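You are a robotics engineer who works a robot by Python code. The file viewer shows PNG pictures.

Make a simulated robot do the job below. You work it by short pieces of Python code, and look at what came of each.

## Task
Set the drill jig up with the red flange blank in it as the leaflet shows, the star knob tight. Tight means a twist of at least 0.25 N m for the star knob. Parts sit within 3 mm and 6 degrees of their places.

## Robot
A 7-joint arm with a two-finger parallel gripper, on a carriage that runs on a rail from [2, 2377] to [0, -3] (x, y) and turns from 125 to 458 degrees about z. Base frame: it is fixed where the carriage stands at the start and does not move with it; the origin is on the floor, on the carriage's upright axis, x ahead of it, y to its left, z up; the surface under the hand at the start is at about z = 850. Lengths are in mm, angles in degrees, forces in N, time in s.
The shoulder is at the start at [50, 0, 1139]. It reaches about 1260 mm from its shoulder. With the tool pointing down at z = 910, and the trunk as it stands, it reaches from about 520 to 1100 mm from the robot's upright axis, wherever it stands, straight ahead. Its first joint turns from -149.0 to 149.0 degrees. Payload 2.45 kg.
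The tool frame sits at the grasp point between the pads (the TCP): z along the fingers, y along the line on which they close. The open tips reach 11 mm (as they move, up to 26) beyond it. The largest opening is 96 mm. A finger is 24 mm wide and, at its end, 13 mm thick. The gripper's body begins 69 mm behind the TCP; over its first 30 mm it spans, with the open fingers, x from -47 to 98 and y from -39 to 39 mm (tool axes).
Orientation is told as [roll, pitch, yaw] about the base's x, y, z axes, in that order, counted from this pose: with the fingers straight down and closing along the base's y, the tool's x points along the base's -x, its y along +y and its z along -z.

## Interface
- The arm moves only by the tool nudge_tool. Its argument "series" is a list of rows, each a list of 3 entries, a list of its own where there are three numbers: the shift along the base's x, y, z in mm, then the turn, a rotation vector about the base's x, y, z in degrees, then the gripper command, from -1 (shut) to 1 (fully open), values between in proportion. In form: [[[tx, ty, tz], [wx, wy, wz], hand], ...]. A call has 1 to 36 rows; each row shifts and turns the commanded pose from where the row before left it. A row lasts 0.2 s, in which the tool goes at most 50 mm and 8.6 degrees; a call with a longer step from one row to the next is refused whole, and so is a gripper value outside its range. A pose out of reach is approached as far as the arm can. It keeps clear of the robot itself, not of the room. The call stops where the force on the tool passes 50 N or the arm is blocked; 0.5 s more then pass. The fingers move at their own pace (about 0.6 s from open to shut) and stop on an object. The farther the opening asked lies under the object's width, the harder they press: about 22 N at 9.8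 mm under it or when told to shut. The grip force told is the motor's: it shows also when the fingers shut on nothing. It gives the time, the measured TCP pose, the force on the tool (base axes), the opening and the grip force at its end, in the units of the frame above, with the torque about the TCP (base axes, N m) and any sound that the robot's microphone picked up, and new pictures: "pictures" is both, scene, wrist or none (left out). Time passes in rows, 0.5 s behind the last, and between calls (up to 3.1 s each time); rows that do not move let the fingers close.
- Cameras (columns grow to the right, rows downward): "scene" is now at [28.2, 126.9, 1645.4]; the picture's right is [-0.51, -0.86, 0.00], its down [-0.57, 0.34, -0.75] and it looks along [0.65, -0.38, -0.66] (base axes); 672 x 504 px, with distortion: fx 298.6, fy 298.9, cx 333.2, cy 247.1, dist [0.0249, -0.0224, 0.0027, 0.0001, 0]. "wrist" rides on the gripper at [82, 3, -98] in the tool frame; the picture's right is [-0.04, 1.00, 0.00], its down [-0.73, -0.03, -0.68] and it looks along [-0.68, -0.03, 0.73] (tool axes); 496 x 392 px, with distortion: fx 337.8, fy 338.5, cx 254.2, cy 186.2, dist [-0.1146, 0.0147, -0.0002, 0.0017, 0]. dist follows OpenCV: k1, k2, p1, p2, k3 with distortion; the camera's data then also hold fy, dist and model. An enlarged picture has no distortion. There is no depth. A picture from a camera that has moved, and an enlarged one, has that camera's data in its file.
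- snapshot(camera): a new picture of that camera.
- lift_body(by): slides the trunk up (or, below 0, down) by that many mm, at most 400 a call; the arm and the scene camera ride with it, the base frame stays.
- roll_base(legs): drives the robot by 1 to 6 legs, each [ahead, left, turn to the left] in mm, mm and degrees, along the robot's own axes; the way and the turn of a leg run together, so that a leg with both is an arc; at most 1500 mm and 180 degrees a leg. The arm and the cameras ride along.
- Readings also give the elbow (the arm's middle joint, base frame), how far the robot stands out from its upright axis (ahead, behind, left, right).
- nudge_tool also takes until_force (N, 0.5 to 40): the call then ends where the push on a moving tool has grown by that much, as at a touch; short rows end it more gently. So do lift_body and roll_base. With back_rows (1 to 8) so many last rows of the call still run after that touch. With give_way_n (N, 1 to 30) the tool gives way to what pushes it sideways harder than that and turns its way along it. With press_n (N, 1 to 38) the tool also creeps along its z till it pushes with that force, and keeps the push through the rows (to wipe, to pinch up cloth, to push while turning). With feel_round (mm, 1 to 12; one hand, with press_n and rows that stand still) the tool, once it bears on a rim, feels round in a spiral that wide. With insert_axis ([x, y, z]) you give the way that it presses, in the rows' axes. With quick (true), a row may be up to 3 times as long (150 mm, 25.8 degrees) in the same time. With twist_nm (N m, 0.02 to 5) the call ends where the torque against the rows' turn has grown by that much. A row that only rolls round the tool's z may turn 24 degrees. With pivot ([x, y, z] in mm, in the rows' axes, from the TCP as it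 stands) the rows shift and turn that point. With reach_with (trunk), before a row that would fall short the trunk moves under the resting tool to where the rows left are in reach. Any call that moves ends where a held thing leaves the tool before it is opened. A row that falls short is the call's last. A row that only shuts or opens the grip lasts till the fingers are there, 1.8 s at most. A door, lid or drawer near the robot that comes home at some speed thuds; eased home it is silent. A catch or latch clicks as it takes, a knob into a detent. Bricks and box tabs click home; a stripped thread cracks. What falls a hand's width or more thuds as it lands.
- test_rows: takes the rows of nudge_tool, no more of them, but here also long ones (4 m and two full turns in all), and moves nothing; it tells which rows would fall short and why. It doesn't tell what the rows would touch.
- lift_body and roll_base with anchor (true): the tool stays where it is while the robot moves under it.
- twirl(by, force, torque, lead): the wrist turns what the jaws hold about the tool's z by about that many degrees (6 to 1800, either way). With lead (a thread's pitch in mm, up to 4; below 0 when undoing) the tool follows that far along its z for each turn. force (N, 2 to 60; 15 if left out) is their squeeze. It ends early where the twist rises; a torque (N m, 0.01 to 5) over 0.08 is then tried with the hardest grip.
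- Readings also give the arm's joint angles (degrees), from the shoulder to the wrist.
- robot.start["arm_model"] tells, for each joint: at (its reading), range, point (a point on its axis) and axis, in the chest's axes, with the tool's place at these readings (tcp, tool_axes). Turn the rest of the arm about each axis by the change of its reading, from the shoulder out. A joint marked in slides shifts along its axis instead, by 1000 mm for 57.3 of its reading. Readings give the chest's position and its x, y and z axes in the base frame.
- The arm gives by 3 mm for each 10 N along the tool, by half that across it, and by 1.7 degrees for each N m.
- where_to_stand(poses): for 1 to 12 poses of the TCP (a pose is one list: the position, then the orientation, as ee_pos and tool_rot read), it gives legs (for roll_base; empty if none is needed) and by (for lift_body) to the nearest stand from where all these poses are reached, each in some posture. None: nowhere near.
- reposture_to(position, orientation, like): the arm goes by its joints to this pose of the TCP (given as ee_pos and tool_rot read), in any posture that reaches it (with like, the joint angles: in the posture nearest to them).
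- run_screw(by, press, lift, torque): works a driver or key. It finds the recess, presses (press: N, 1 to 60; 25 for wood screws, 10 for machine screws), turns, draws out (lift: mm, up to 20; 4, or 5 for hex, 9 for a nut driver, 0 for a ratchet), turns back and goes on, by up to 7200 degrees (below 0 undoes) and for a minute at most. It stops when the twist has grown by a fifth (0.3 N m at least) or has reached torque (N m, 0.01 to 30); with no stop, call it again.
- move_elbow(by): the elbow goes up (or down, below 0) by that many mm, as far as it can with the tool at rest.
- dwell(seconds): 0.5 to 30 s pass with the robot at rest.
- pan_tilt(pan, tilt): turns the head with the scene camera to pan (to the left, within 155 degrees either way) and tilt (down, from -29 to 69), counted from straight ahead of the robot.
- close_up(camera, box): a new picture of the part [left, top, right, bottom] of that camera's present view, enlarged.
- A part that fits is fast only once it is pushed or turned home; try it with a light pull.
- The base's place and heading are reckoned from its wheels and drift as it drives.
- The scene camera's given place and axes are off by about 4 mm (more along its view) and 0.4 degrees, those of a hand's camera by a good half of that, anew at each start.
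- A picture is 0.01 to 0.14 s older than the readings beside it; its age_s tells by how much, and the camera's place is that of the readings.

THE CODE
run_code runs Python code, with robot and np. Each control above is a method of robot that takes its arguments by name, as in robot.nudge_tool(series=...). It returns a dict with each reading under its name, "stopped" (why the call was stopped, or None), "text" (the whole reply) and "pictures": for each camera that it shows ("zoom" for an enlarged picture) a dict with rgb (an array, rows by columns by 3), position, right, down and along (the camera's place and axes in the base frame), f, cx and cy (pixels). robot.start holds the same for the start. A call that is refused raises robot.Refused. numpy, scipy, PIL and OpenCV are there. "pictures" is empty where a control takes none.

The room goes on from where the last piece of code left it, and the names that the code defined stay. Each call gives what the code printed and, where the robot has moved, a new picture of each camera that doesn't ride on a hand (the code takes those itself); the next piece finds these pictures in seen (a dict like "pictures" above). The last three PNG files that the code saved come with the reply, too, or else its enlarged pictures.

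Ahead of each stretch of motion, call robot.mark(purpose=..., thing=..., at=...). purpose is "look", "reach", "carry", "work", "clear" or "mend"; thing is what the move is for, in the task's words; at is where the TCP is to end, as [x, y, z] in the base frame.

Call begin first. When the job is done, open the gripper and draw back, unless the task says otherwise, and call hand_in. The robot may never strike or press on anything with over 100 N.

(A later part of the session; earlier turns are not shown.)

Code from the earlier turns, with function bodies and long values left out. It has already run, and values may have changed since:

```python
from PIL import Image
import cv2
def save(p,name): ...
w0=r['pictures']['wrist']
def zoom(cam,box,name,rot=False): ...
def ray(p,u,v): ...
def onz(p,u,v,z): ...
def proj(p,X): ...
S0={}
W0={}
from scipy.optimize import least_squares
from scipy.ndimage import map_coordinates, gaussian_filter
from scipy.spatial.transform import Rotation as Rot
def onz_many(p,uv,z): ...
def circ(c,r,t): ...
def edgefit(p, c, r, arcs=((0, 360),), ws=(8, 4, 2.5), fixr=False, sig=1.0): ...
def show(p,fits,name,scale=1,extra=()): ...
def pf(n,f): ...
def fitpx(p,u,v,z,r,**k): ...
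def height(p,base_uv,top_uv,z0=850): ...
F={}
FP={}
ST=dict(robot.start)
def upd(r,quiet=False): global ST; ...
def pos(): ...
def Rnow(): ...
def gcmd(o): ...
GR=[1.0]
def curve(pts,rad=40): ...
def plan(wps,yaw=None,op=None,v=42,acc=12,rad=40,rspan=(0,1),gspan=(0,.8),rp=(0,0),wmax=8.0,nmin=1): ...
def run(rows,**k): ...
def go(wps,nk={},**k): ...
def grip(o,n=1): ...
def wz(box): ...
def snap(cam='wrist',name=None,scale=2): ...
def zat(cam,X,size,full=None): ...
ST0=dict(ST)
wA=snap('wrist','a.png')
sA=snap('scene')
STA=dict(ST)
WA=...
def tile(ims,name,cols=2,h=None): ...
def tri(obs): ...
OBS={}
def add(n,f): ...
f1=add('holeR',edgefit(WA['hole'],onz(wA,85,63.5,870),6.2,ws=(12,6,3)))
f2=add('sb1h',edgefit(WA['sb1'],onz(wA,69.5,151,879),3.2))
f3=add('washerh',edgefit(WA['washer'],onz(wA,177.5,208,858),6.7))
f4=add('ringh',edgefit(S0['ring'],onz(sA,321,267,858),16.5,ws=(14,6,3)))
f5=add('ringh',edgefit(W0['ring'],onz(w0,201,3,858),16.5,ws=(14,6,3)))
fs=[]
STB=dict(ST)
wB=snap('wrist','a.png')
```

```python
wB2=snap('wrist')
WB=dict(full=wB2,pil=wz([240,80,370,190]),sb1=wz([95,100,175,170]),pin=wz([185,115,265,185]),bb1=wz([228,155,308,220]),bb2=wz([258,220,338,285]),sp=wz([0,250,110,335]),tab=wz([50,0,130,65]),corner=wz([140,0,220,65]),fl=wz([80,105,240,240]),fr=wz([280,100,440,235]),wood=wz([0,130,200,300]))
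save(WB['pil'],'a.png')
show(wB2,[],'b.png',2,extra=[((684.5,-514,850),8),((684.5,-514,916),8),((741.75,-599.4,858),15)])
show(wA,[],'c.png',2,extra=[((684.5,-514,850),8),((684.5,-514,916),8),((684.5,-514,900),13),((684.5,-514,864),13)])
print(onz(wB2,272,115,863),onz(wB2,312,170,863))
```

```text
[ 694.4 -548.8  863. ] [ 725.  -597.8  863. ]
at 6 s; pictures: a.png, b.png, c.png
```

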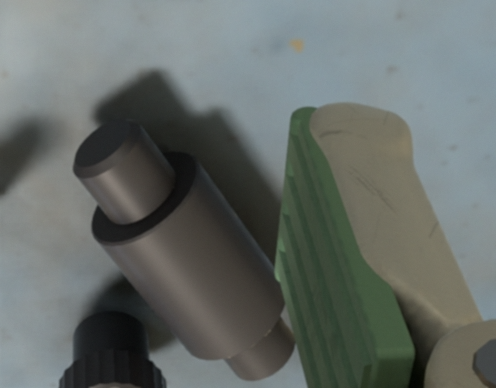

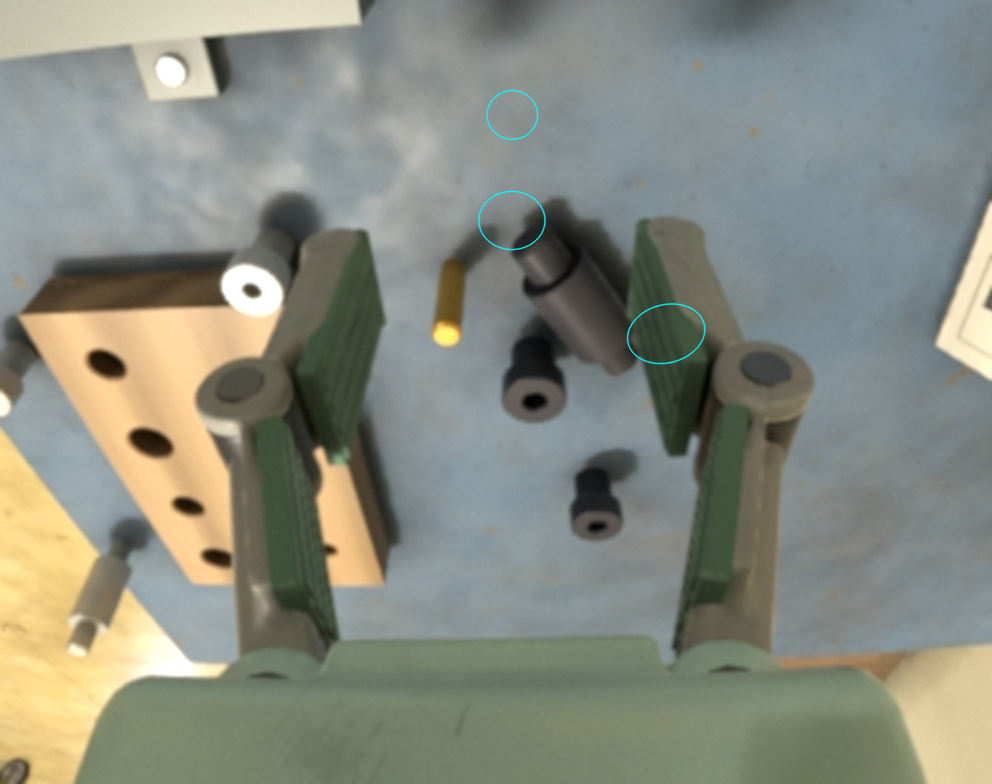

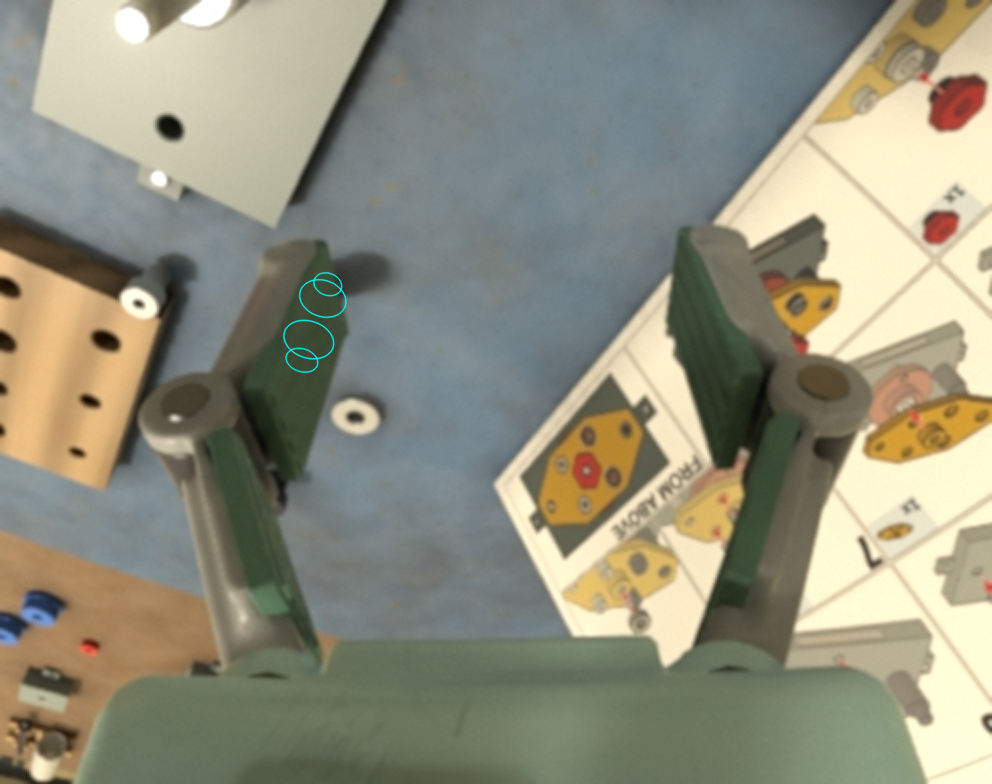

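```python
print(STB['text'])
_s=ST; ST=STA; g=GR[0]; rows=plan([[685,-505,985],[684.5,-512,962]],yaw=-90,op=54,rad=60); ST=_s
print(np.array(STA['ee_pos'])+np.cumsum([r[0] for r in rows],0))
f=add('sb1h',edgefit(WB['sb1'],onz(wB2,125.5,145,879),3.1,ws=(10,5,3)))
print(tri(OBS['sb1h'][1:]))
R0=np.diag([-1.,1,-1])
def toolR(st): return Rot.from_euler('xyz',st['tool_rot'],degrees=True).as_matrix()@R0
def camR(p): return np.stack([p['right'],p['down'],p['along']],1)
np.set_printoptions(precision=3,suppress=True)
for st,p in ((ST0,w0),(STA,wA),(STB,wB2)):
    T=toolR(st); print(T.T@(p['position']-st['ee_pos']),(T.T@camR(p)).T.ravel())
def intool(p,st):
    T=toolR(st); q=dict(p); q['position']=T.T@(p['position']-st['ee_pos'])
    for k in('right','down','along'): q[k]=T.T@p[k]
    return q
def ony(p,u,v,y):
    o,d=ray(p,u,v); return o+d*(y-o[1])/d[1]
q=intool(wB2,STB)
for (u,v,y) in ((365,232,-27.2),(385,322,-27.2),(639,221,27.2),(627,313,27.2),(315,368,-27.2),(690,358,27.2)):
    print(ony(q,u/2-.25,v/2-.25,y))
wB3=snap('wrist','a.png')
WB['pil']=wz([230,80,360,200]); save(WB['pil'],'b.png')
S0['baseL']=zoom('scene',[334,250,400,300],'c.png')
```

```text
t: 5.0
ee_pos: [684.3, -514.0, 962.1]
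tool_rot: [-0.2, 0.0, -89.7]
contact_force: [-0.1, 0.0, -0.4]
moment: [0.03, 0.0, 0.0]
opening: 54.4
finger_force: 0.1
joint angles: [38.9, 92.8, 10.1, 10.3, -0.2, -92.9, 50.7]
elbow: [606.0, -450.4, 1174.5]
joints allow a turn about the tool's z of: [120.0, -220.0]
trunk travel left (down, up): [-644.0, 66.0]
robot x, y, heading: [-0.0, 0.0, -0.1]
stands out: [737.0, 267.0, 2587.0, 565.0]
chest position: [0.9, -0.8, 1138.1]
chest axes: [[1.0, 0.0, 0.0], [0.0, 1.0, 0.0], [0.0, 0.0, 1.0]]
head pan, tilt: [-30.5, 41.5]
[[ 696.5 -344.5 1067.1]
 [ 695.5 -359.1 1059.6]
 [ 693.7 -382.9 1047.4]
 [ 691.5 -415.  1031. ]
 [ 689.2 -447.  1014.6]
 [ 686.9 -478.4  997. ]
 [ 685.4 -499.5  980.6]
 [ 684.7 -509.6  967.7]
 [ 684.5 -512.   962. ]]
sb1h [596.32, -558.26, 879.0] r 3.16 rms 0.05 n 90/90
(array([ 597.1, -557.1,  881.2]), [0.41, 0.41])
[ 82.307   3.656 -97.9  ] [-0.038  0.999 -0.001 -0.733 -0.029 -0.68  -0.679 -0.025  0.734]
[ 82.394   3.153 -98.208] [-0.041  0.999 -0.    -0.733 -0.03  -0.679 -0.679 -0.028  0.734]
[ 83.683   3.197 -97.812] [-0.04   0.999  0.001 -0.732 -0.028 -0.681 -0.68  -0.027  0.732]
[ 17.184 -27.2    14.577]
[ -5.956 -27.2    15.872]
[11.244 27.2   25.138]
[-15.662  27.2    28.75 ]
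[ 20.083 -27.2   -27.178]
[ 17.     27.2   -23.946]
at 6 s; pictures: a.png, b.png, c.png
```

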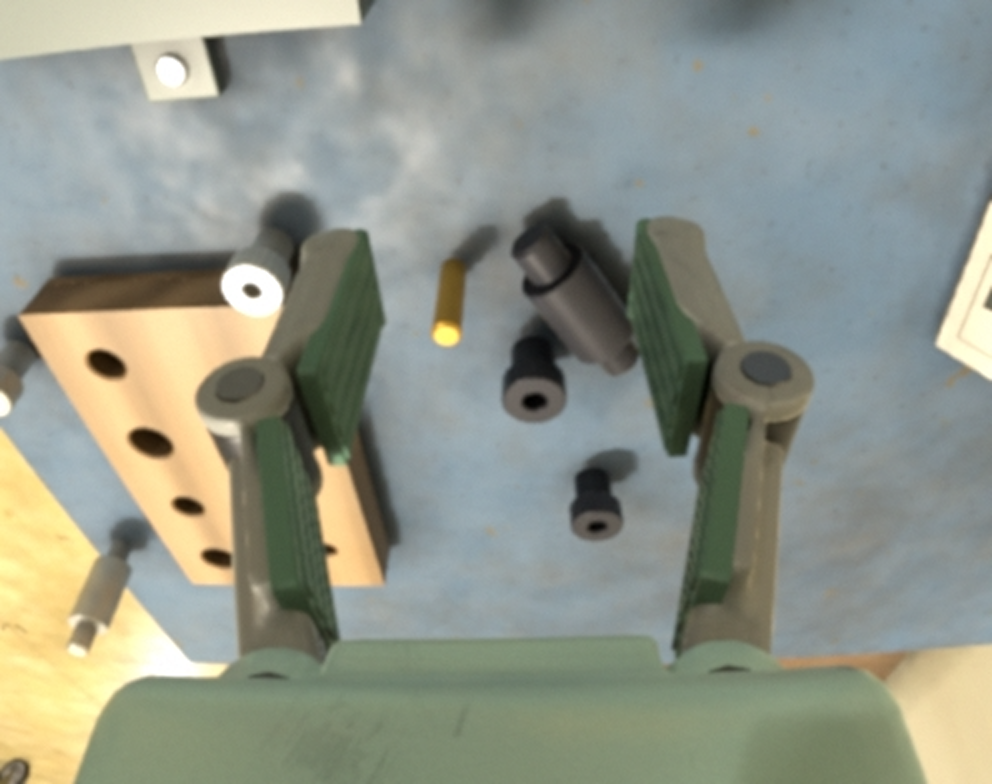

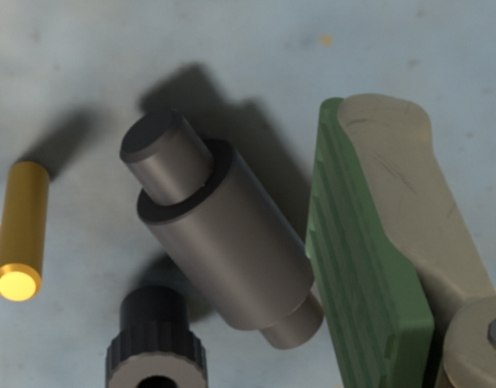

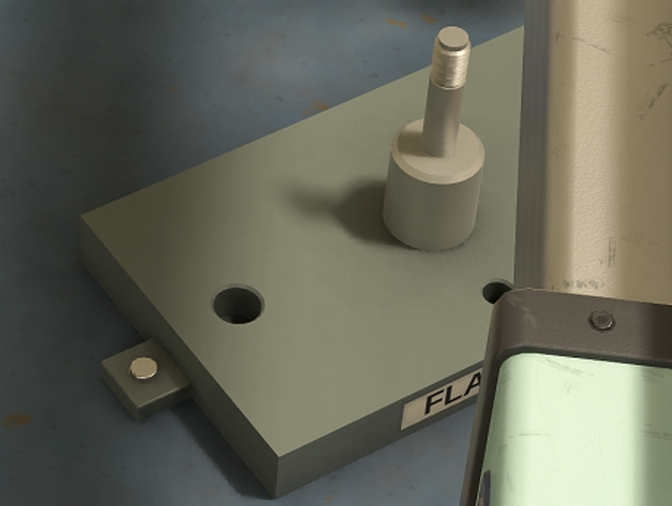

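```python
def basis(a):
    a=a/np.linalg.norm(a); h=np.array([1.,0,0]) if abs(a[0])<.95 else np.array([0,1.,0]); e1=np.cross(a,h); e1/=np.linalg.norm(e1); return a,e1,np.cross(a,e1)
def revpts(cam,o,a,prof,circles=None,step=6,ns=14):
    a,e1,e2=basis(np.array(a,float)); P=[];T=[]
    t=np.radians(np.arange(0,360,step))
    for i,(s,r) in enumerate(prof):
        if circles is not None and i not in circles: continue
        P.append(o+s*a+r*(np.cos(t)[:,None]*e1+np.sin(t)[:,None]*e2)); T.append(-np.sin(t)[:,None]*e1+np.cos(t)[:,None]*e2)
    d=cam-o; d=d-(d@a)*a; D=np.linalg.norm(d); d/=D; l=np.cross(a,d)
    for (s0,r0),(s1,r1) in zip(prof[:-1],prof[1:]):
        if abs(r0-r1)<1e-9:
            for sg in(1,-1):
                n=d*r0/D+sg*l*np.sqrt(1-(r0/D)**2); ss=s0+(s1-s0)*np.linspace(.08,.92,ns)
                P.append(o+ss[:,None]*a+r0*n); T.append(np.tile(a,(ns,1)))
    return np.concatenate(P),np.concatenate(T)
def visible(cam,P,o,a,prof):
    a=np.array(a,float)/np.linalg.norm(a); d=cam-P; d/=np.linalg.norm(d,axis=1)[:,None]
    Q=P[:,None,:]+d[:,None,:]*np.arange(.4,90,.4)[None,:,None]-o
    s=Q@a; r=np.linalg.norm(Q-s[...,None]*a,axis=2)
    ps=np.array([p[0] for p in prof])+np.arange(len(prof))*1e-6
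    R=np.interp(s,ps,[p[1] for p in prof],left=0,right=0)
    return ~(r<R-.08).any(1)
def modelfit(p,model,x0,sd,circles=None,ws=(10,6,3,2),mask=None,name=None,sig=1.0,ns=14):
    im=[gaussian_filter(np.sqrt(p['rgb'][:,:,k].astype(float)+4),sig) for k in range(3)]; H,W=im[0].shape
    x0=np.array(x0,float); x=x0.copy(); sd=np.array(sd,float); cam=p['position']
    for w in ws:
        P,T=revpts(cam,*model(x),circles,ns=ns); vis=visible(cam,P,*model(x))
        q=proj(p,P); tg=proj(p,P+T*.01)-q; tg/=np.linalg.norm(tg,axis=1)[:,None]; n=np.stack([tg[:,1],-tg[:,0]],1)
        s=np.arange(-w-.5,w+.51,.25); Q=q[:,None,:]+n[:,None,:]*s[None,:,None]
        g=np.sqrt(sum(np.gradient(map_coordinates(i,[Q[...,1],Q[...,0]],order=3,mode='nearest'),axis=1)**2 for i in im))
        k=np.argmax(g*np.exp(-.5*(s/(1.2*w))**2),1); I=np.arange(len(q)); e=Q[I,k]; st=g[I,k]
        ok=vis&(k>0)&(k<len(s)-1)&(e[:,0]>2)&(e[:,0]<W-3)&(e[:,1]>2)&(e[:,1]<H-3)&(st>.25*np.median(st[vis]))
        if mask is not None: ok&=mask(P,q)
        f=lambda v: np.r_[((proj(p,revpts(cam,*model(v),circles,ns=ns)[0])-e)*n).sum(1)[ok],(v-x0)/sd]
        rho=lambda v:(lambda r:np.r_[np.sign(r[:-len(x)])*np.sqrt(np.log1p((r[:-len(x)]/(w/3))**2))*(w/3),r[-len(x):]])(f(v))
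        x=least_squares(rho,x,x_scale=sd).x
    res=f(x)[:-len(x)]
    o=cv2.resize(p['rgb'],None,fx=2,fy=2,interpolation=cv2.INTER_CUBIC)
    P,T=revpts(cam,*model(x),circles,ns=ns)
    for qq,k,v in zip(proj(p,P),ok,vis):
        if v: cv2.circle(o,(int(round(qq[0]*2+.5)),int(round(qq[1]*2+.5))),2,(0,255,0) if k else (255,0,0),-1)
    if name: Image.fromarray(o).save(name)
    print('fit',np.round(x,2).tolist(),'med %.2f px, inl %d/%d'%(np.median(np.abs(res)),(np.abs(res)<1.2).sum(),len(res)))
    return x
def pillar(r1,R,r2,L1,Lb,L2,c=1.0):
    return [(0,r1-c),(c,r1),(L1,r1),(L1,R-c),(L1+c,R),(L1+Lb-c,R),(L1+Lb,R-c),(L1+Lb,r2),(L1+Lb+L2-c,r2),(L1+Lb+L2,r2-c)]
up=np.array([0,0,1.])
def azv(a): return np.array([np.cos(np.radians(a)),np.sin(np.radians(a)),0])
b=onz(S0['small'],156,404,858)
modelfit(S0['small'],lambda v:(np.array([v[0],v[1],858]),up,pillar(*v[2:])),[b[0],b[1],7.8,14,7.8,13,38,14,1],[5,5,2,2,2,3,3,3,.3],name='a.png')
b=onz(S0['right'],486,272,858)
modelfit(S0['right'],lambda v:(np.array([v[0],v[1],858]),up,pillar(*v[2:])),[b[0],b[1],5.8,12,5.8,13,38,14,1],[5,5,2,2,2,3,3,3,.3],name='b.png')
b=onz(WB['pil'],148,135,865);t=onz(WB['pil'],298,322,865);print(b,t)
xl=modelfit(WB['pil'],lambda v:(np.array([v[0],v[1],865]),azv(v[2]),pillar(*v[3:])),[b[0],b[1],np.degrees(np.arctan2(*(t-b)[1::-1])),7.8,14,7.8,14,37,14,1],[5,5,5,2,2,2,3,3,3,.3],name='c.png')
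```

```text
fit [683.7, -516.58, 7.55, 12.95, 7.97, 15.38, 37.01, 14.05, -0.0] med 0.26 px, inl 372/418
fit [446.64, -761.1, 6.09, 11.02, 6.02, 13.96, 37.11, 14.06, 0.01] med 0.23 px, inl 407/437
[ 689.25  -551.809  865.   ] [ 725.018 -605.602  865.   ]
fit [689.57, -551.78, -57.62, 7.92, 12.44, 7.68, 13.2, 38.0, 13.43, 0.07] med 0.32 px, inl 331/388
at 6 s; pictures: a.png, b.png, c.png
```

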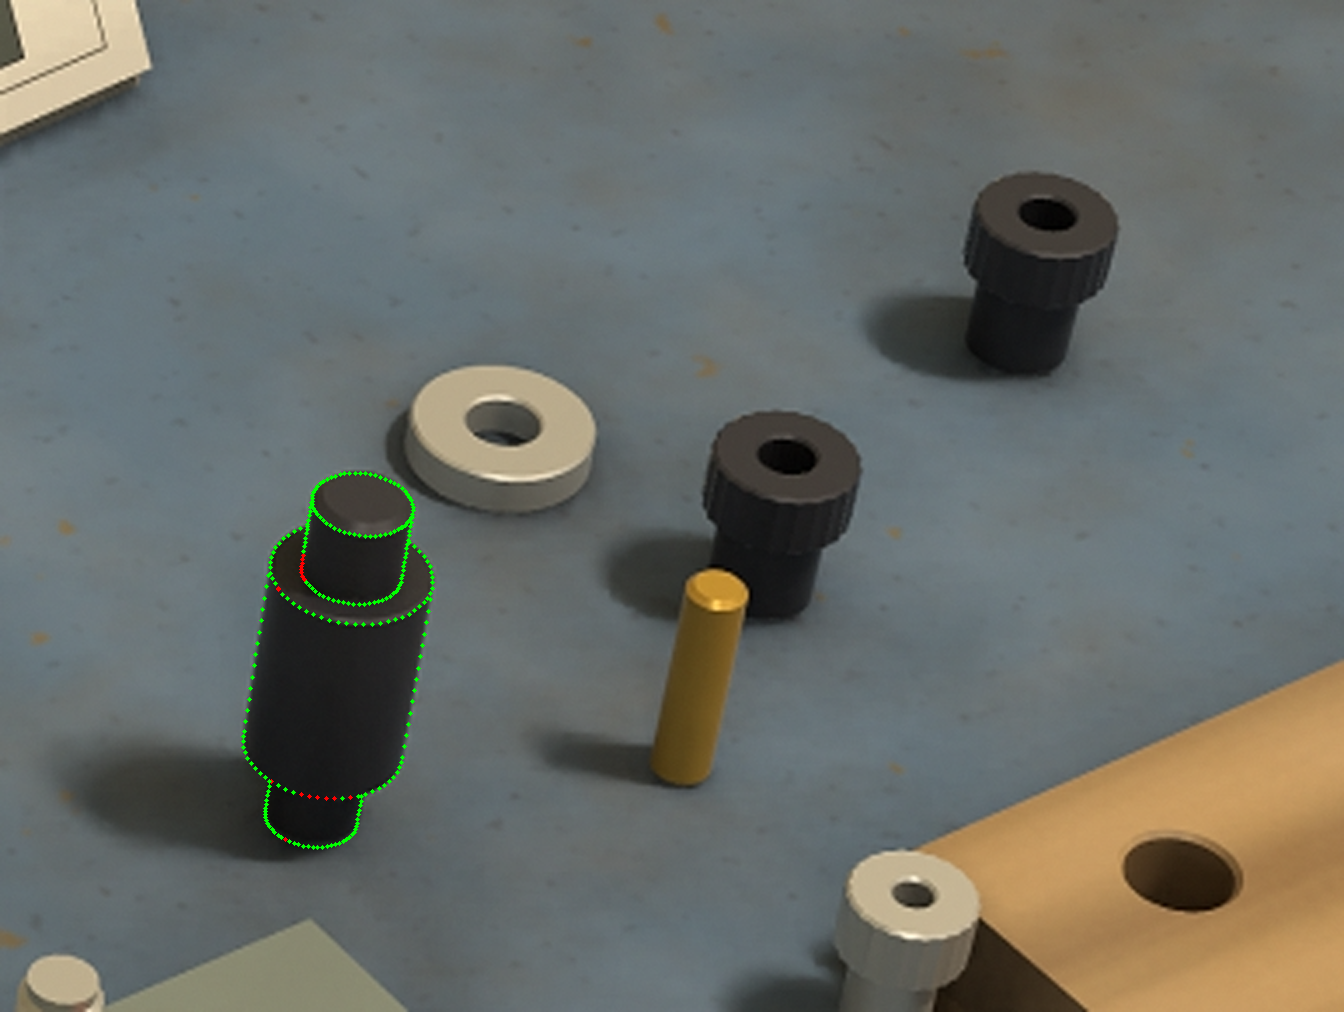

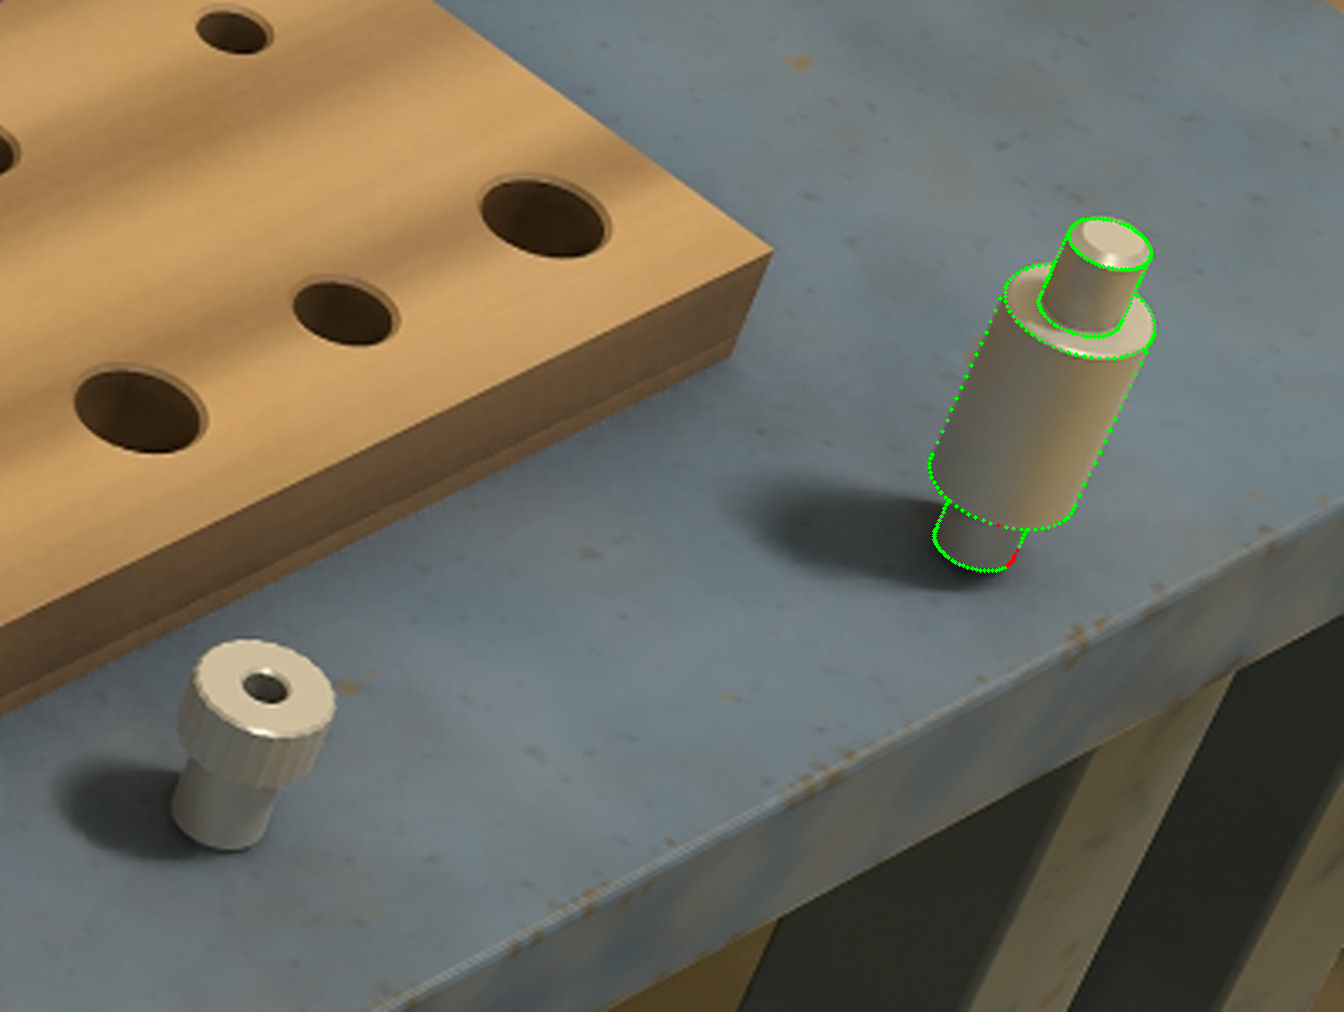

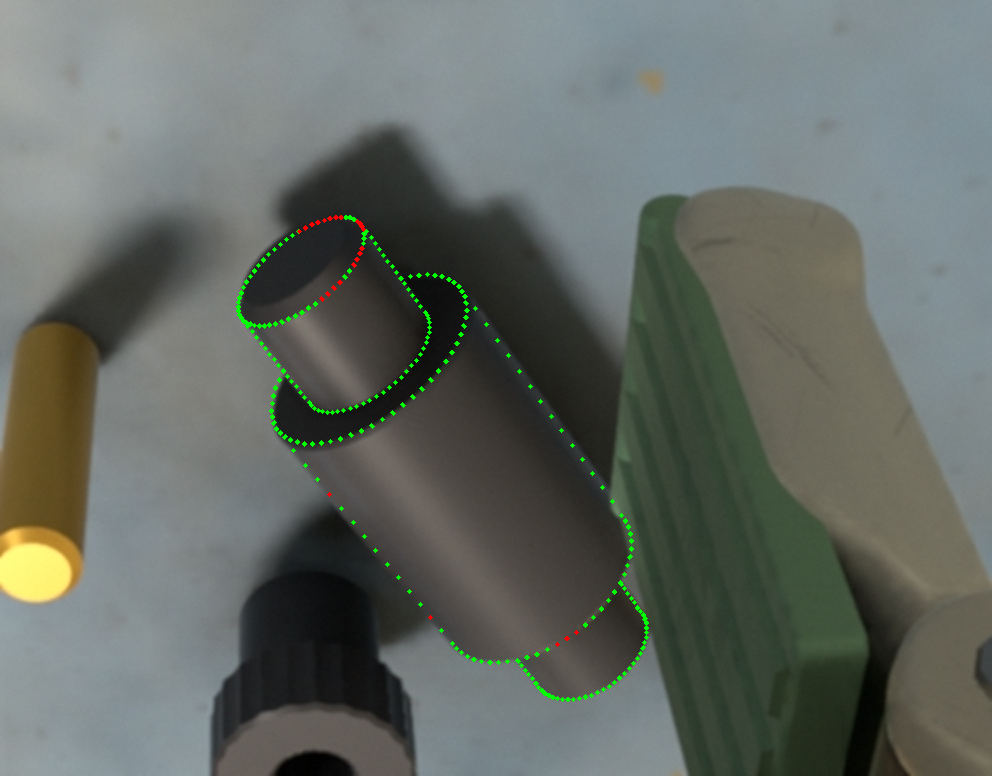

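```python
import time
def capture():
    t0=time.time(); V=dict(full=snap('wrist'))
    for j,t in enumerate((0,68,136,204)):
        for i,l in enumerate((0,86,173,260,346)):
            V[(i,j)]=wz([l,t,l+150,t+118])
    return V
def best(V,X,r=0):
    sc=[]
    for k,p in V.items():
        if k=='full': continue
        H,W=p['rgb'].shape[:2]; u,v=proj(p,X)[0]; d=(np.array(X)-p['position'])@p['along']
        if d<=0: continue
        sc.append(((min(u,W-u,v,H-v)*d/p['f']-r),k))
    if sc:
        m,k=max(sc,key=lambda a:a[0])
        if m>.5: return V[k]
    return V['full']
t0=time.time(); WB.update(capture()); print(time.time()-t0)
print(WB['full']['position'],wB2['position'],wB['position'])
def rv(Ra,Rb): return (Rb*Ra.inv()).as_rotvec(degrees=True).tolist()
E=lambda r,p,y:Rot.from_euler('xyz',[r,p,y],degrees=True)
for pt in(35,-35): print(pt,(E(0,pt,90).as_matrix()@R0).T)
rows=[[[10,-30,0],[0,0,106],0],[[8,-28,0],[0,0,106],0],[[0,0,-80],[0,0,0],0],[[0,0,60],[0,0,0],0],[[18,190,-60],[0,0,-32.3],0],[[0,-20,-2],rv(E(0,0,90),E(0,-35,90)),0],[[-136,115,60],rv(E(0,-35,90),E(0,55,90)),0],[[0,0,-35],[0,0,0],0]]
print(robot.test_rows(series=rows)['text'])
tile([WB['fl']['rgb'],WB['fr']['rgb']],'a.png',h=776)
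print(WB['fl']['rgb'].shape,WB['fr']['rgb'].shape)
```

```text
8.765814781188965
[ 687.4 -430.3 1059.9] [ 687.4 -430.3 1059.9] [ 687.6 -430.4 1059.8]
35 [[-0.    -0.819  0.574]
 [-1.     0.    -0.   ]
 [-0.    -0.574 -0.819]]
-35 [[-0.    -0.819 -0.574]
 [-1.     0.     0.   ]
 [ 0.     0.574 -0.819]]
every row is in reach
(388, 496, 3) (388, 496, 3)
at 6 s; pictures: scene, a.png
```

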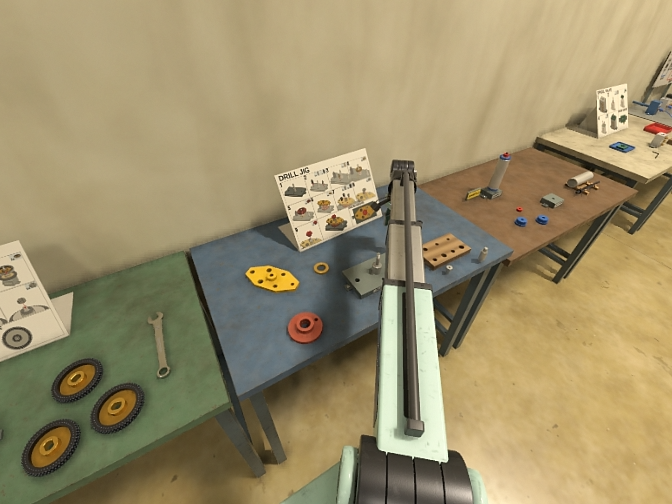

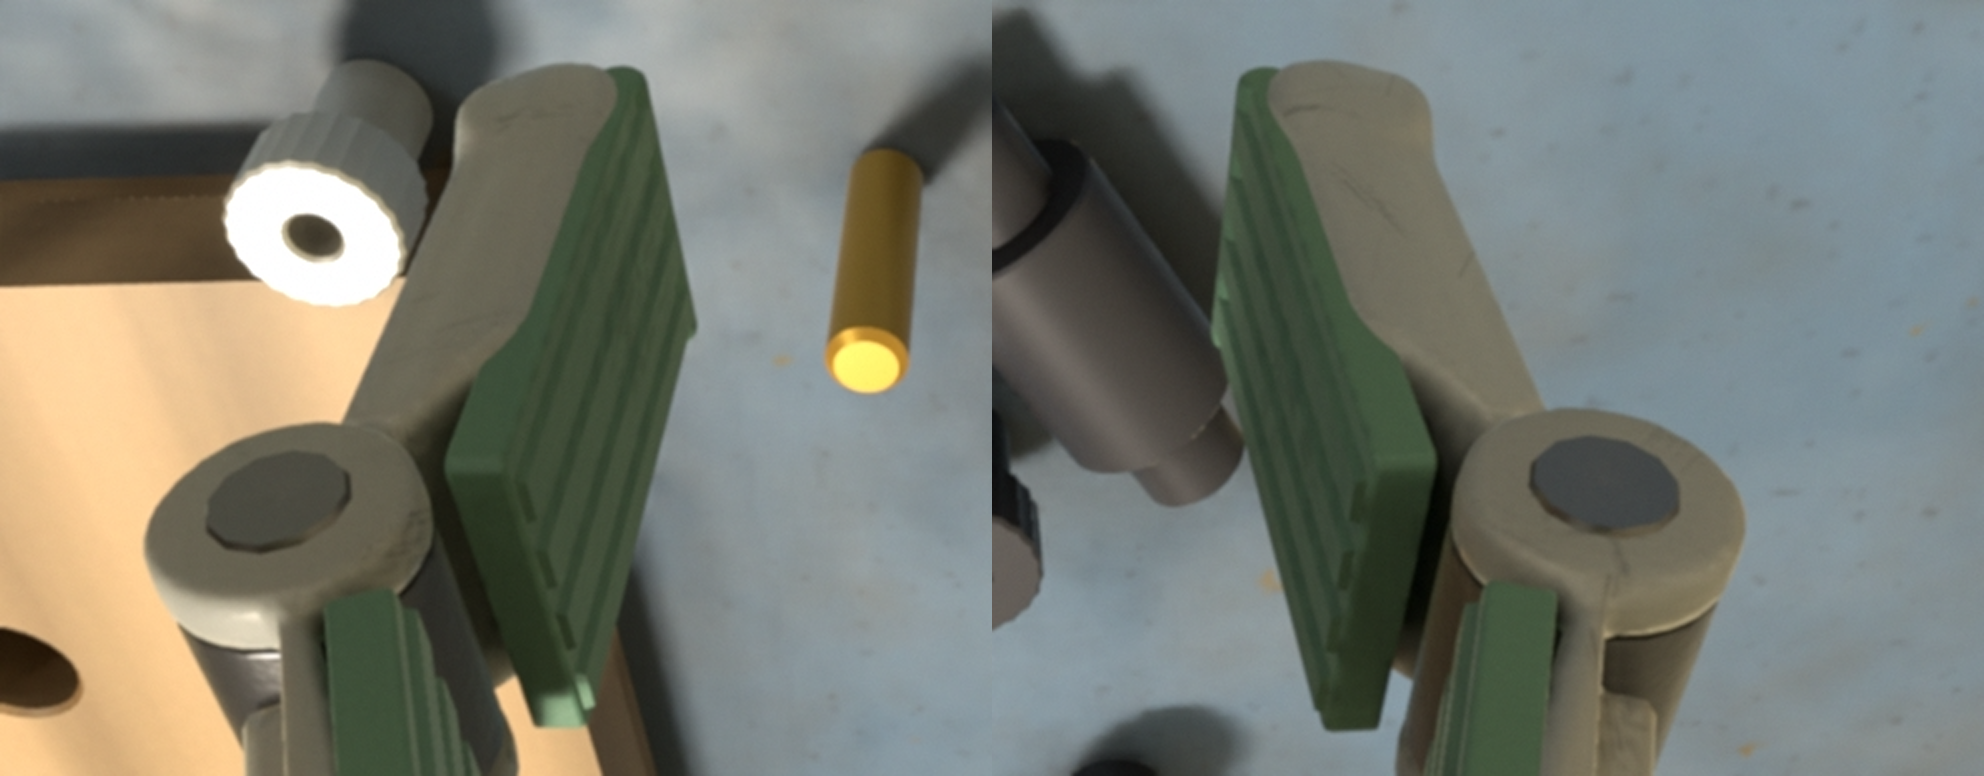

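```python
MOUNT=[]
def addmount(st,p):
    T=toolR(st); MOUNT.append((T.T@(p['position']-st['ee_pos']),T.T@camR(p)))
addmount(ST0,w0); addmount(STA,wA)
CT=np.array([82.3,3.4,-98.0]); CR=Rot.from_matrix([toolR(s).T@camR(p) for s,p in ((ST0,w0),(STA,wA),(STB,wB2))]).mean().as_matrix()
def tcp_from(p):
    U,_,Vt=np.linalg.svd(camR(p)); T=U@Vt@CR.T
    return p['position']-T@CT,T
def here(p=None):
    p=p or snap('wrist'); t,T=tcp_from(p); return t,Rot.from_matrix(T@R0).as_euler('xyz',degrees=True)
for p in (w0,wA,WA['hole'],wB,wB2): print(here(p))
CUR=dict(p=None,e=None)
def sync():
    CUR['p'],CUR['e']=here(); return CUR['p'],CUR['e']
def plan(wps,eul=None,op=None,v=40,acc=10,rad=40,rspan=(0,1),gspan=(0,.8),wmax=8.4,nmin=1,start=None):
    p0,e0=start or sync()
    P,s=curve([p0]+list(wps),rad); L=max(s[-1],1e-6)
    e1=e0 if eul is None else np.array([0,0,eul],float) if np.ndim(eul)==0 else np.array(eul,float)
    g0=GR[0]; g1=g0 if op is None else gcmd(op)
    for n in range(nmin,200):
        k=np.arange(n); w=np.minimum(np.minimum(acc*(k+.6),acc*(n-k-.5)),v)
        if w.sum()<L: continue
        u=np.r_[0,np.cumsum(w)]/w.sum()
        ur=np.clip((u-rspan[0])/(rspan[1]-rspan[0]),0,1)
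        Rs=[E(*(e0+(e1-e0)*x)) for x in ur]; W=[rv(a,b) for a,b in zip(Rs[:-1],Rs[1:])]
        if np.linalg.norm(W,axis=1).max()<=wmax: break
    Q=np.stack([np.interp(u*L,s,P[:,i]) for i in range(3)],1)
    ug=np.clip((u-gspan[0])/(gspan[1]-gspan[0]),0,1)
    return [[(Q[i+1]-Q[i]).tolist(),W[i],float(np.clip(g0+(g1-g0)*ug[i+1],-1,1))] for i in range(n)]
def go(wps,nk={},pre=[],post=[],**k):
    rows=pre+plan(wps,**k)+post; print('rows',len(rows)); r=run(rows,**nk)
    p,e=sync(); print('  at',np.round(p,2).tolist(),np.round(e,2).tolist(),'err',np.round(p-np.array(wps[-1]),2).tolist()); return r
robot.mark(purpose='mend',thing='black pillar',at=[705,-576.7,882])
go([[705,-576.7,950]],eul=122.4,op=40,acc=16)
WC=capture(); STC=dict(ST); print(here(WC['full']),here(WC[(4,3)])); show(WC['full'],[],'a.png',2);
```

```text
(array([ 700.354, -161.016, 1164.959]), array([ 0.059,  0.026, -0.012]))
(array([ 696.484, -339.06 , 1070.033]), array([  0.1  ,   0.252, -55.189]))
(array([ 696.484, -339.06 , 1070.033]), array([  0.1  ,   0.252, -55.189]))
(array([ 684.094, -512.798,  961.886]), array([ -0.274,  -0.048, -89.748]))
(array([ 683.99 , -512.753,  962.029]), array([ -0.259,  -0.079, -89.699]))
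rows 28
t: 11.5 | ee_pos: [704.3, -576.7, 948.8] | tool_rot: [0.2, -0.1, 122.2] | contact_force: [0.3, 0.0, -0.2] | moment: [0.03, -0.01, -0.03] | opening: 39.5 | finger_force: 0.0 | joint angles: [41.4, 91.7, 11.7, 11.9, -0.1, -91.9, -163.7] | joints allow a turn about the tool's z of: [330.0, 0.0] | stopped None
  at [703.86, -577.16, 948.49] [0.2, 0.07, 122.23] err [-1.14, -0.46, -1.51]
(array([ 703.859, -577.156,  948.485]), array([  0.197,   0.072, 122.234])) (array([ 703.859, -577.156,  948.485]), array([  0.197,   0.072, 122.234]))
at 12 s; pictures: scene, a.png
```

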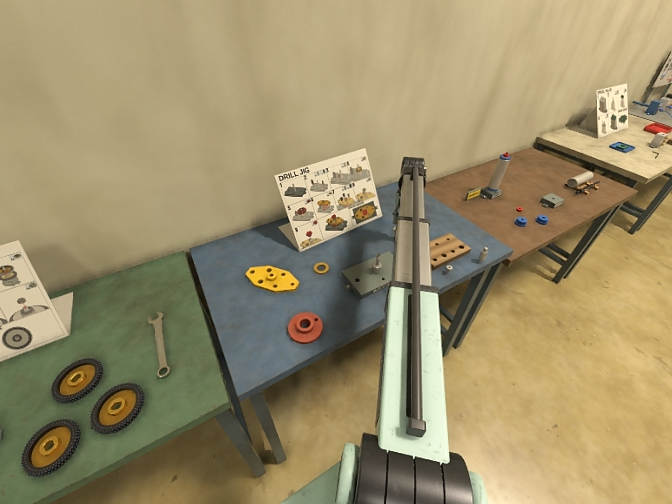

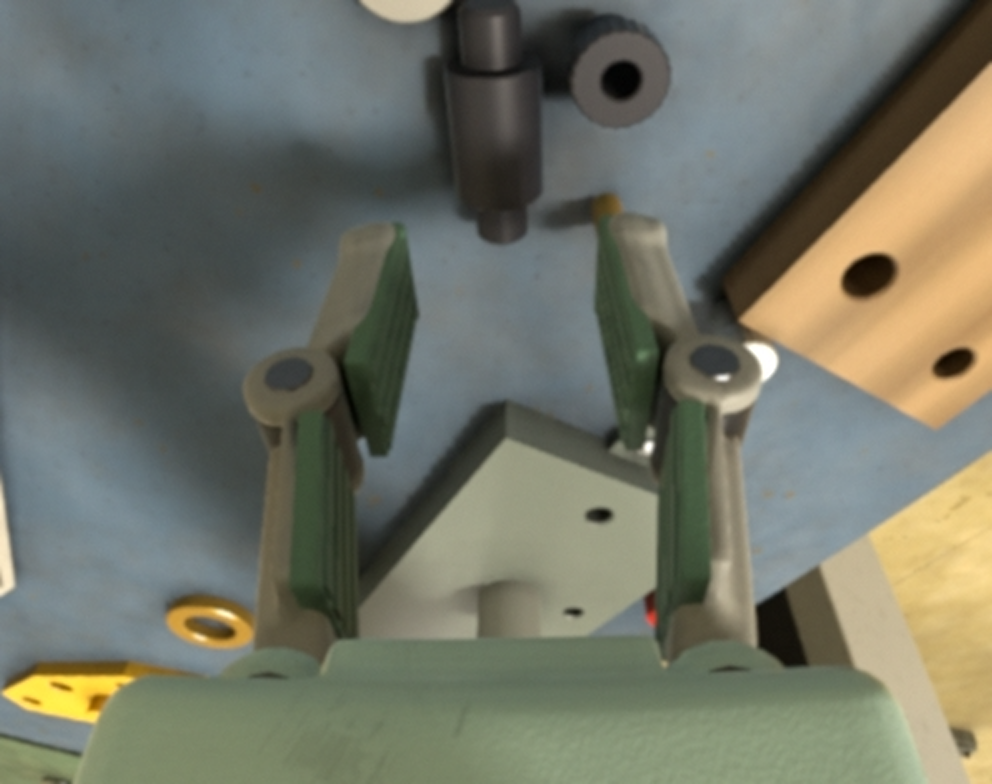

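```python
def rect(p,c,half,res=.25):
    g=np.arange(-half,half+1e-6,res); X,Y=np.meshgrid(c[0]+g,c[1]+g)
    q=proj(p,np.stack([X.ravel(),Y.ravel(),np.full(X.size,c[2])],1)).reshape(*X.shape,2).astype(np.float32)
    H,W=p['rgb'].shape[:2]
    ok=((q[...,0]>0)&(q[...,0]<W-1)&(q[...,1]>0)&(q[...,1]<H-1)).mean()
    im=np.log(cv2.remap(p['rgb'],q[...,0],q[...,1],cv2.INTER_LINEAR,borderMode=cv2.BORDER_REPLICATE).astype(np.float32)+10)
    return cv2.GaussianBlur(im,(0,0),1.2)-cv2.GaussianBlur(im,(0,0),7),ok
def tmatch(Va,Vb,xs,ys,z,ha=9,hs=8,thr=.6):
    out=[]
    for x in xs:
        for y in ys:
            c=np.array([x,y,z],float); pa=best(Va,c); pb=best(Vb,c)
            if pa is Va['full'] or pb is Vb['full']: continue
            a,oa=rect(pa,c,ha); b,ob=rect(pb,c,ha+hs)
            if oa<1 or ob<.8 or a.std()>.02: continue
            m=cv2.matchTemplate(b,a,cv2.TM_CCOEFF_NORMED); _,mx,_,(i,j)=cv2.minMaxLoc(m)
            if mx<thr or not(0<i<m.shape[1]-1 and 0<j<m.shape[0]-1): continue
            di=.5*(m[j,i-1]-m[j,i+1])/(m[j,i-1]-2*mx+m[j,i+1]); dj=.5*(m[j-1,i]-m[j+1,i])/(m[j-1,i]-2*mx+m[j+1,i])
            d=np.array([(i+di)*.25-hs,(j+dj)*.25-hs,0]); out.append((dict(p=pa,c=c),dict(p=pb,c=c+d),mx))
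    return out
TM=tmatch(WB,WC,np.arange(520,830,14),np.arange(-720,-440,14),852)
for a,b,m in TM: print(a['c'],b['c']-a['c'],round(m,2))
SH=[]
def obs(n,V,X,r,ws=(24,10,4,2.5),**k):
    p=V if 'rgb' in V else best(V,X,r); f=add(n,edgefit(p,X,r,ws=ws,**k)); SH.append(crop(f)); return f
def crop(f):
    im=show(f['p'],[f],None); q=proj(f['p'],circ(f['c'],f['r'],np.linspace(0,6.28,30))); c=q.mean(0); h=max(np.abs(q-c).max()*1.7,12)
    M=np.array([[100/h,0,100-c[0]*100/h],[0,100/h,100-c[1]*100/h]]); return cv2.warpAffine(im,M,(200,200))
wC=WC['full']; P2=lambda p,u,v,z: onz(p,u/2-.25,v/2-.25,z)
k=dict(ws=(8,4,2.5))
obs('holeR',WC,P2(wC,599,515,872),6.2,**k)
obs('holeP',WC,P2(wC,573,612,872),5.2,**k); add('holeP',F['holeP'])
obs('bb1h',WC,P2(wC,621,80,881),5,**k); obs('bb1h',WB,P2(wB2,534,401,881),5,**k); obs('bb1h',S0['small'],onz(S0['small'],394,228,886),5,**k)
obs('bb2h',WB,P2(wB2,597,526,881),5,**k); obs('bb2h',S0['small'],onz(S0['small'],524,106,886),5,**k)
obs('wood1',WC,P2(wC,869,275,876),10,**k); obs('wood1',S0['mid'],onz(S0['mid'],363,257,882),10,**k); obs('wood1',WA['sb1'],P2(wA,106,340,876),10,**k)
obs('wood2',WC,P2(wC,953,363,876),8.5,**k); obs('wood2',S0['mid'],onz(S0['mid'],477,382,882),8.5,**k); obs('wood2',WB,P2(wB2,106,364,876),8.5,**k)
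obs('pintop',WB['pin'],P2(wB2,446,335,891),4,**k); obs('pintop',S0['small'],onz(S0['small'],358,295,896),4,ws=(3,2))
tile(SH,'a.png',5)
```

```text
[ 520. -538.  852.] [ 3.608 -1.554  0.   ] 0.63
[ 520. -524.  852.] [ 3.512 -1.855  0.   ] 0.79
[ 520. -510.  852.] [ 3.535 -1.985  0.   ] 0.85
[ 534. -538.  852.] [ 3.414 -1.693  0.   ] 0.77
[ 534. -524.  852.] [ 3.408 -1.86   0.   ] 0.64
[ 632. -650.  852.] [ 2.839 -0.976  0.   ] 0.8
[ 632. -636.  852.] [ 2.927 -1.222  0.   ] 0.79
[ 646. -636.  852.] [ 2.792 -1.261  0.   ] 0.74
[ 646. -622.  852.] [ 2.827 -1.316  0.   ] 0.74
[ 660. -636.  852.] [ 2.774 -1.268  0.   ] 0.82
[ 688. -524.  852.] [ 2.534 -1.739  0.   ] 0.74
[ 730. -538.  852.] [ 2.552 -1.816  0.   ] 0.79
[ 744. -538.  852.] [ 2.49  -1.732  0.   ] 0.69
[ 744. -524.  852.] [ 2.542 -1.811  0.   ] 0.67
[ 758. -524.  852.] [ 2.555 -1.755  0.   ] 0.95
[ 758. -510.  852.] [ 2.6   -1.921  0.   ] 0.85
[ 772. -566.  852.] [ 2.508 -1.737  0.   ] 0.81
[ 772. -552.  852.] [ 2.562 -1.78   0.   ] 0.82
[ 772. -538.  852.] [ 2.606 -1.829  0.   ] 0.64
[ 772. -524.  852.] [ 2.348 -1.654  0.   ] 0.87
[ 772. -510.  852.] [ 2.525 -1.785  0.   ] 0.83
[ 786. -566.  852.] [ 2.607 -1.789  0.   ] 0.78
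[ 786. -552.  852.] [ 2.579 -1.784  0.   ] 0.67
[ 786. -538.  852.] [ 2.607 -1.835  0.   ] 0.77
[ 786. -524.  852.] [ 2.617 -1.723  0.   ] 0.77
[ 786. -510.  852.] [ 2.626 -1.747  0.   ] 0.78
[ 786. -496.  852.] [ 2.591 -1.71   0.   ] 0.63
[ 800. -552.  852.] [ 2.654 -1.752  0.   ] 0.74
[ 800. -538.  852.] [ 2.91  -1.929  0.   ] 0.72
[ 800. -524.  852.] [ 2.85  -1.739  0.   ] 0.74
[ 800. -510.  852.] [ 2.708 -1.756  0.   ] 0.75
[ 800. -496.  852.] [ 2.833 -1.567  0.   ] 0.63
[ 814. -552.  852.] [ 2.733 -1.803  0.   ] 0.79
[ 814. -538.  852.] [ 2.698 -1.824  0.   ] 0.88
[ 814. -524.  852.] [ 2.725 -1.76   0.   ] 0.88
[ 814. -510.  852.] [ 2.775 -1.759  0.   ] 0.8
[ 814. -496.  852.] [ 2.763 -1.604  0.   ] 0.74
[ 828. -538.  852.] [ 2.764 -1.785  0.   ] 0.8
[ 828. -524.  852.] [ 2.83  -1.751  0.   ] 0.78
[ 828. -510.  852.] [ 2.86 -1.73  0.  ] 0.77
holeR [586.89, -454.54, 872.0] r 5.88 rms 0.14 n 90/90
holeP [547.35, -375.07, 872.0] r 4.52 rms 0.23 n 90/90
holeP [550.39, -382.74, 870.0] r 5.27 rms 0.07 n 90/90
bb1h [692.62, -613.01, 881.0] r 4.72 rms 0.03 n 90/90
bb1h [690.19, -611.5, 881.0] r 4.59 rms 0.07 n 90/90
bb1h [692.14, -620.73, 886.0] r 4.75 rms 0.06 n 90/90
bb2h [718.54, -694.84, 881.0] r 4.41 rms 0.11 n 90/90
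bb2h [721.1, -705.92, 886.0] r 4.75 rms 0.12 n 90/90
wood1 [588.61, -603.59, 876.0] r 8.39 rms 0.04 n 90/90
wood1 [582.71, -607.12, 882.0] r 8.70 rms 0.07 n 90/90
wood1 [584.03, -601.74, 876.0] r 8.46 rms 0.09 n 90/90
wood2 [530.03, -594.72, 876.0] r 7.35 rms 0.11 n 90/90
wood2 [522.44, -597.19, 882.0] r 7.69 rms 0.06 n 90/90
wood2 [525.78, -591.98, 876.0] r 7.30 rms 0.12 n 90/90
pintop [661.59, -570.6, 891.0] r 3.86 rms 0.03 n 90/90
pintop [662.43, -577.64, 896.0] r 5.14 rms 0.15 n 89/90
at 12 s; pictures: a.png
```

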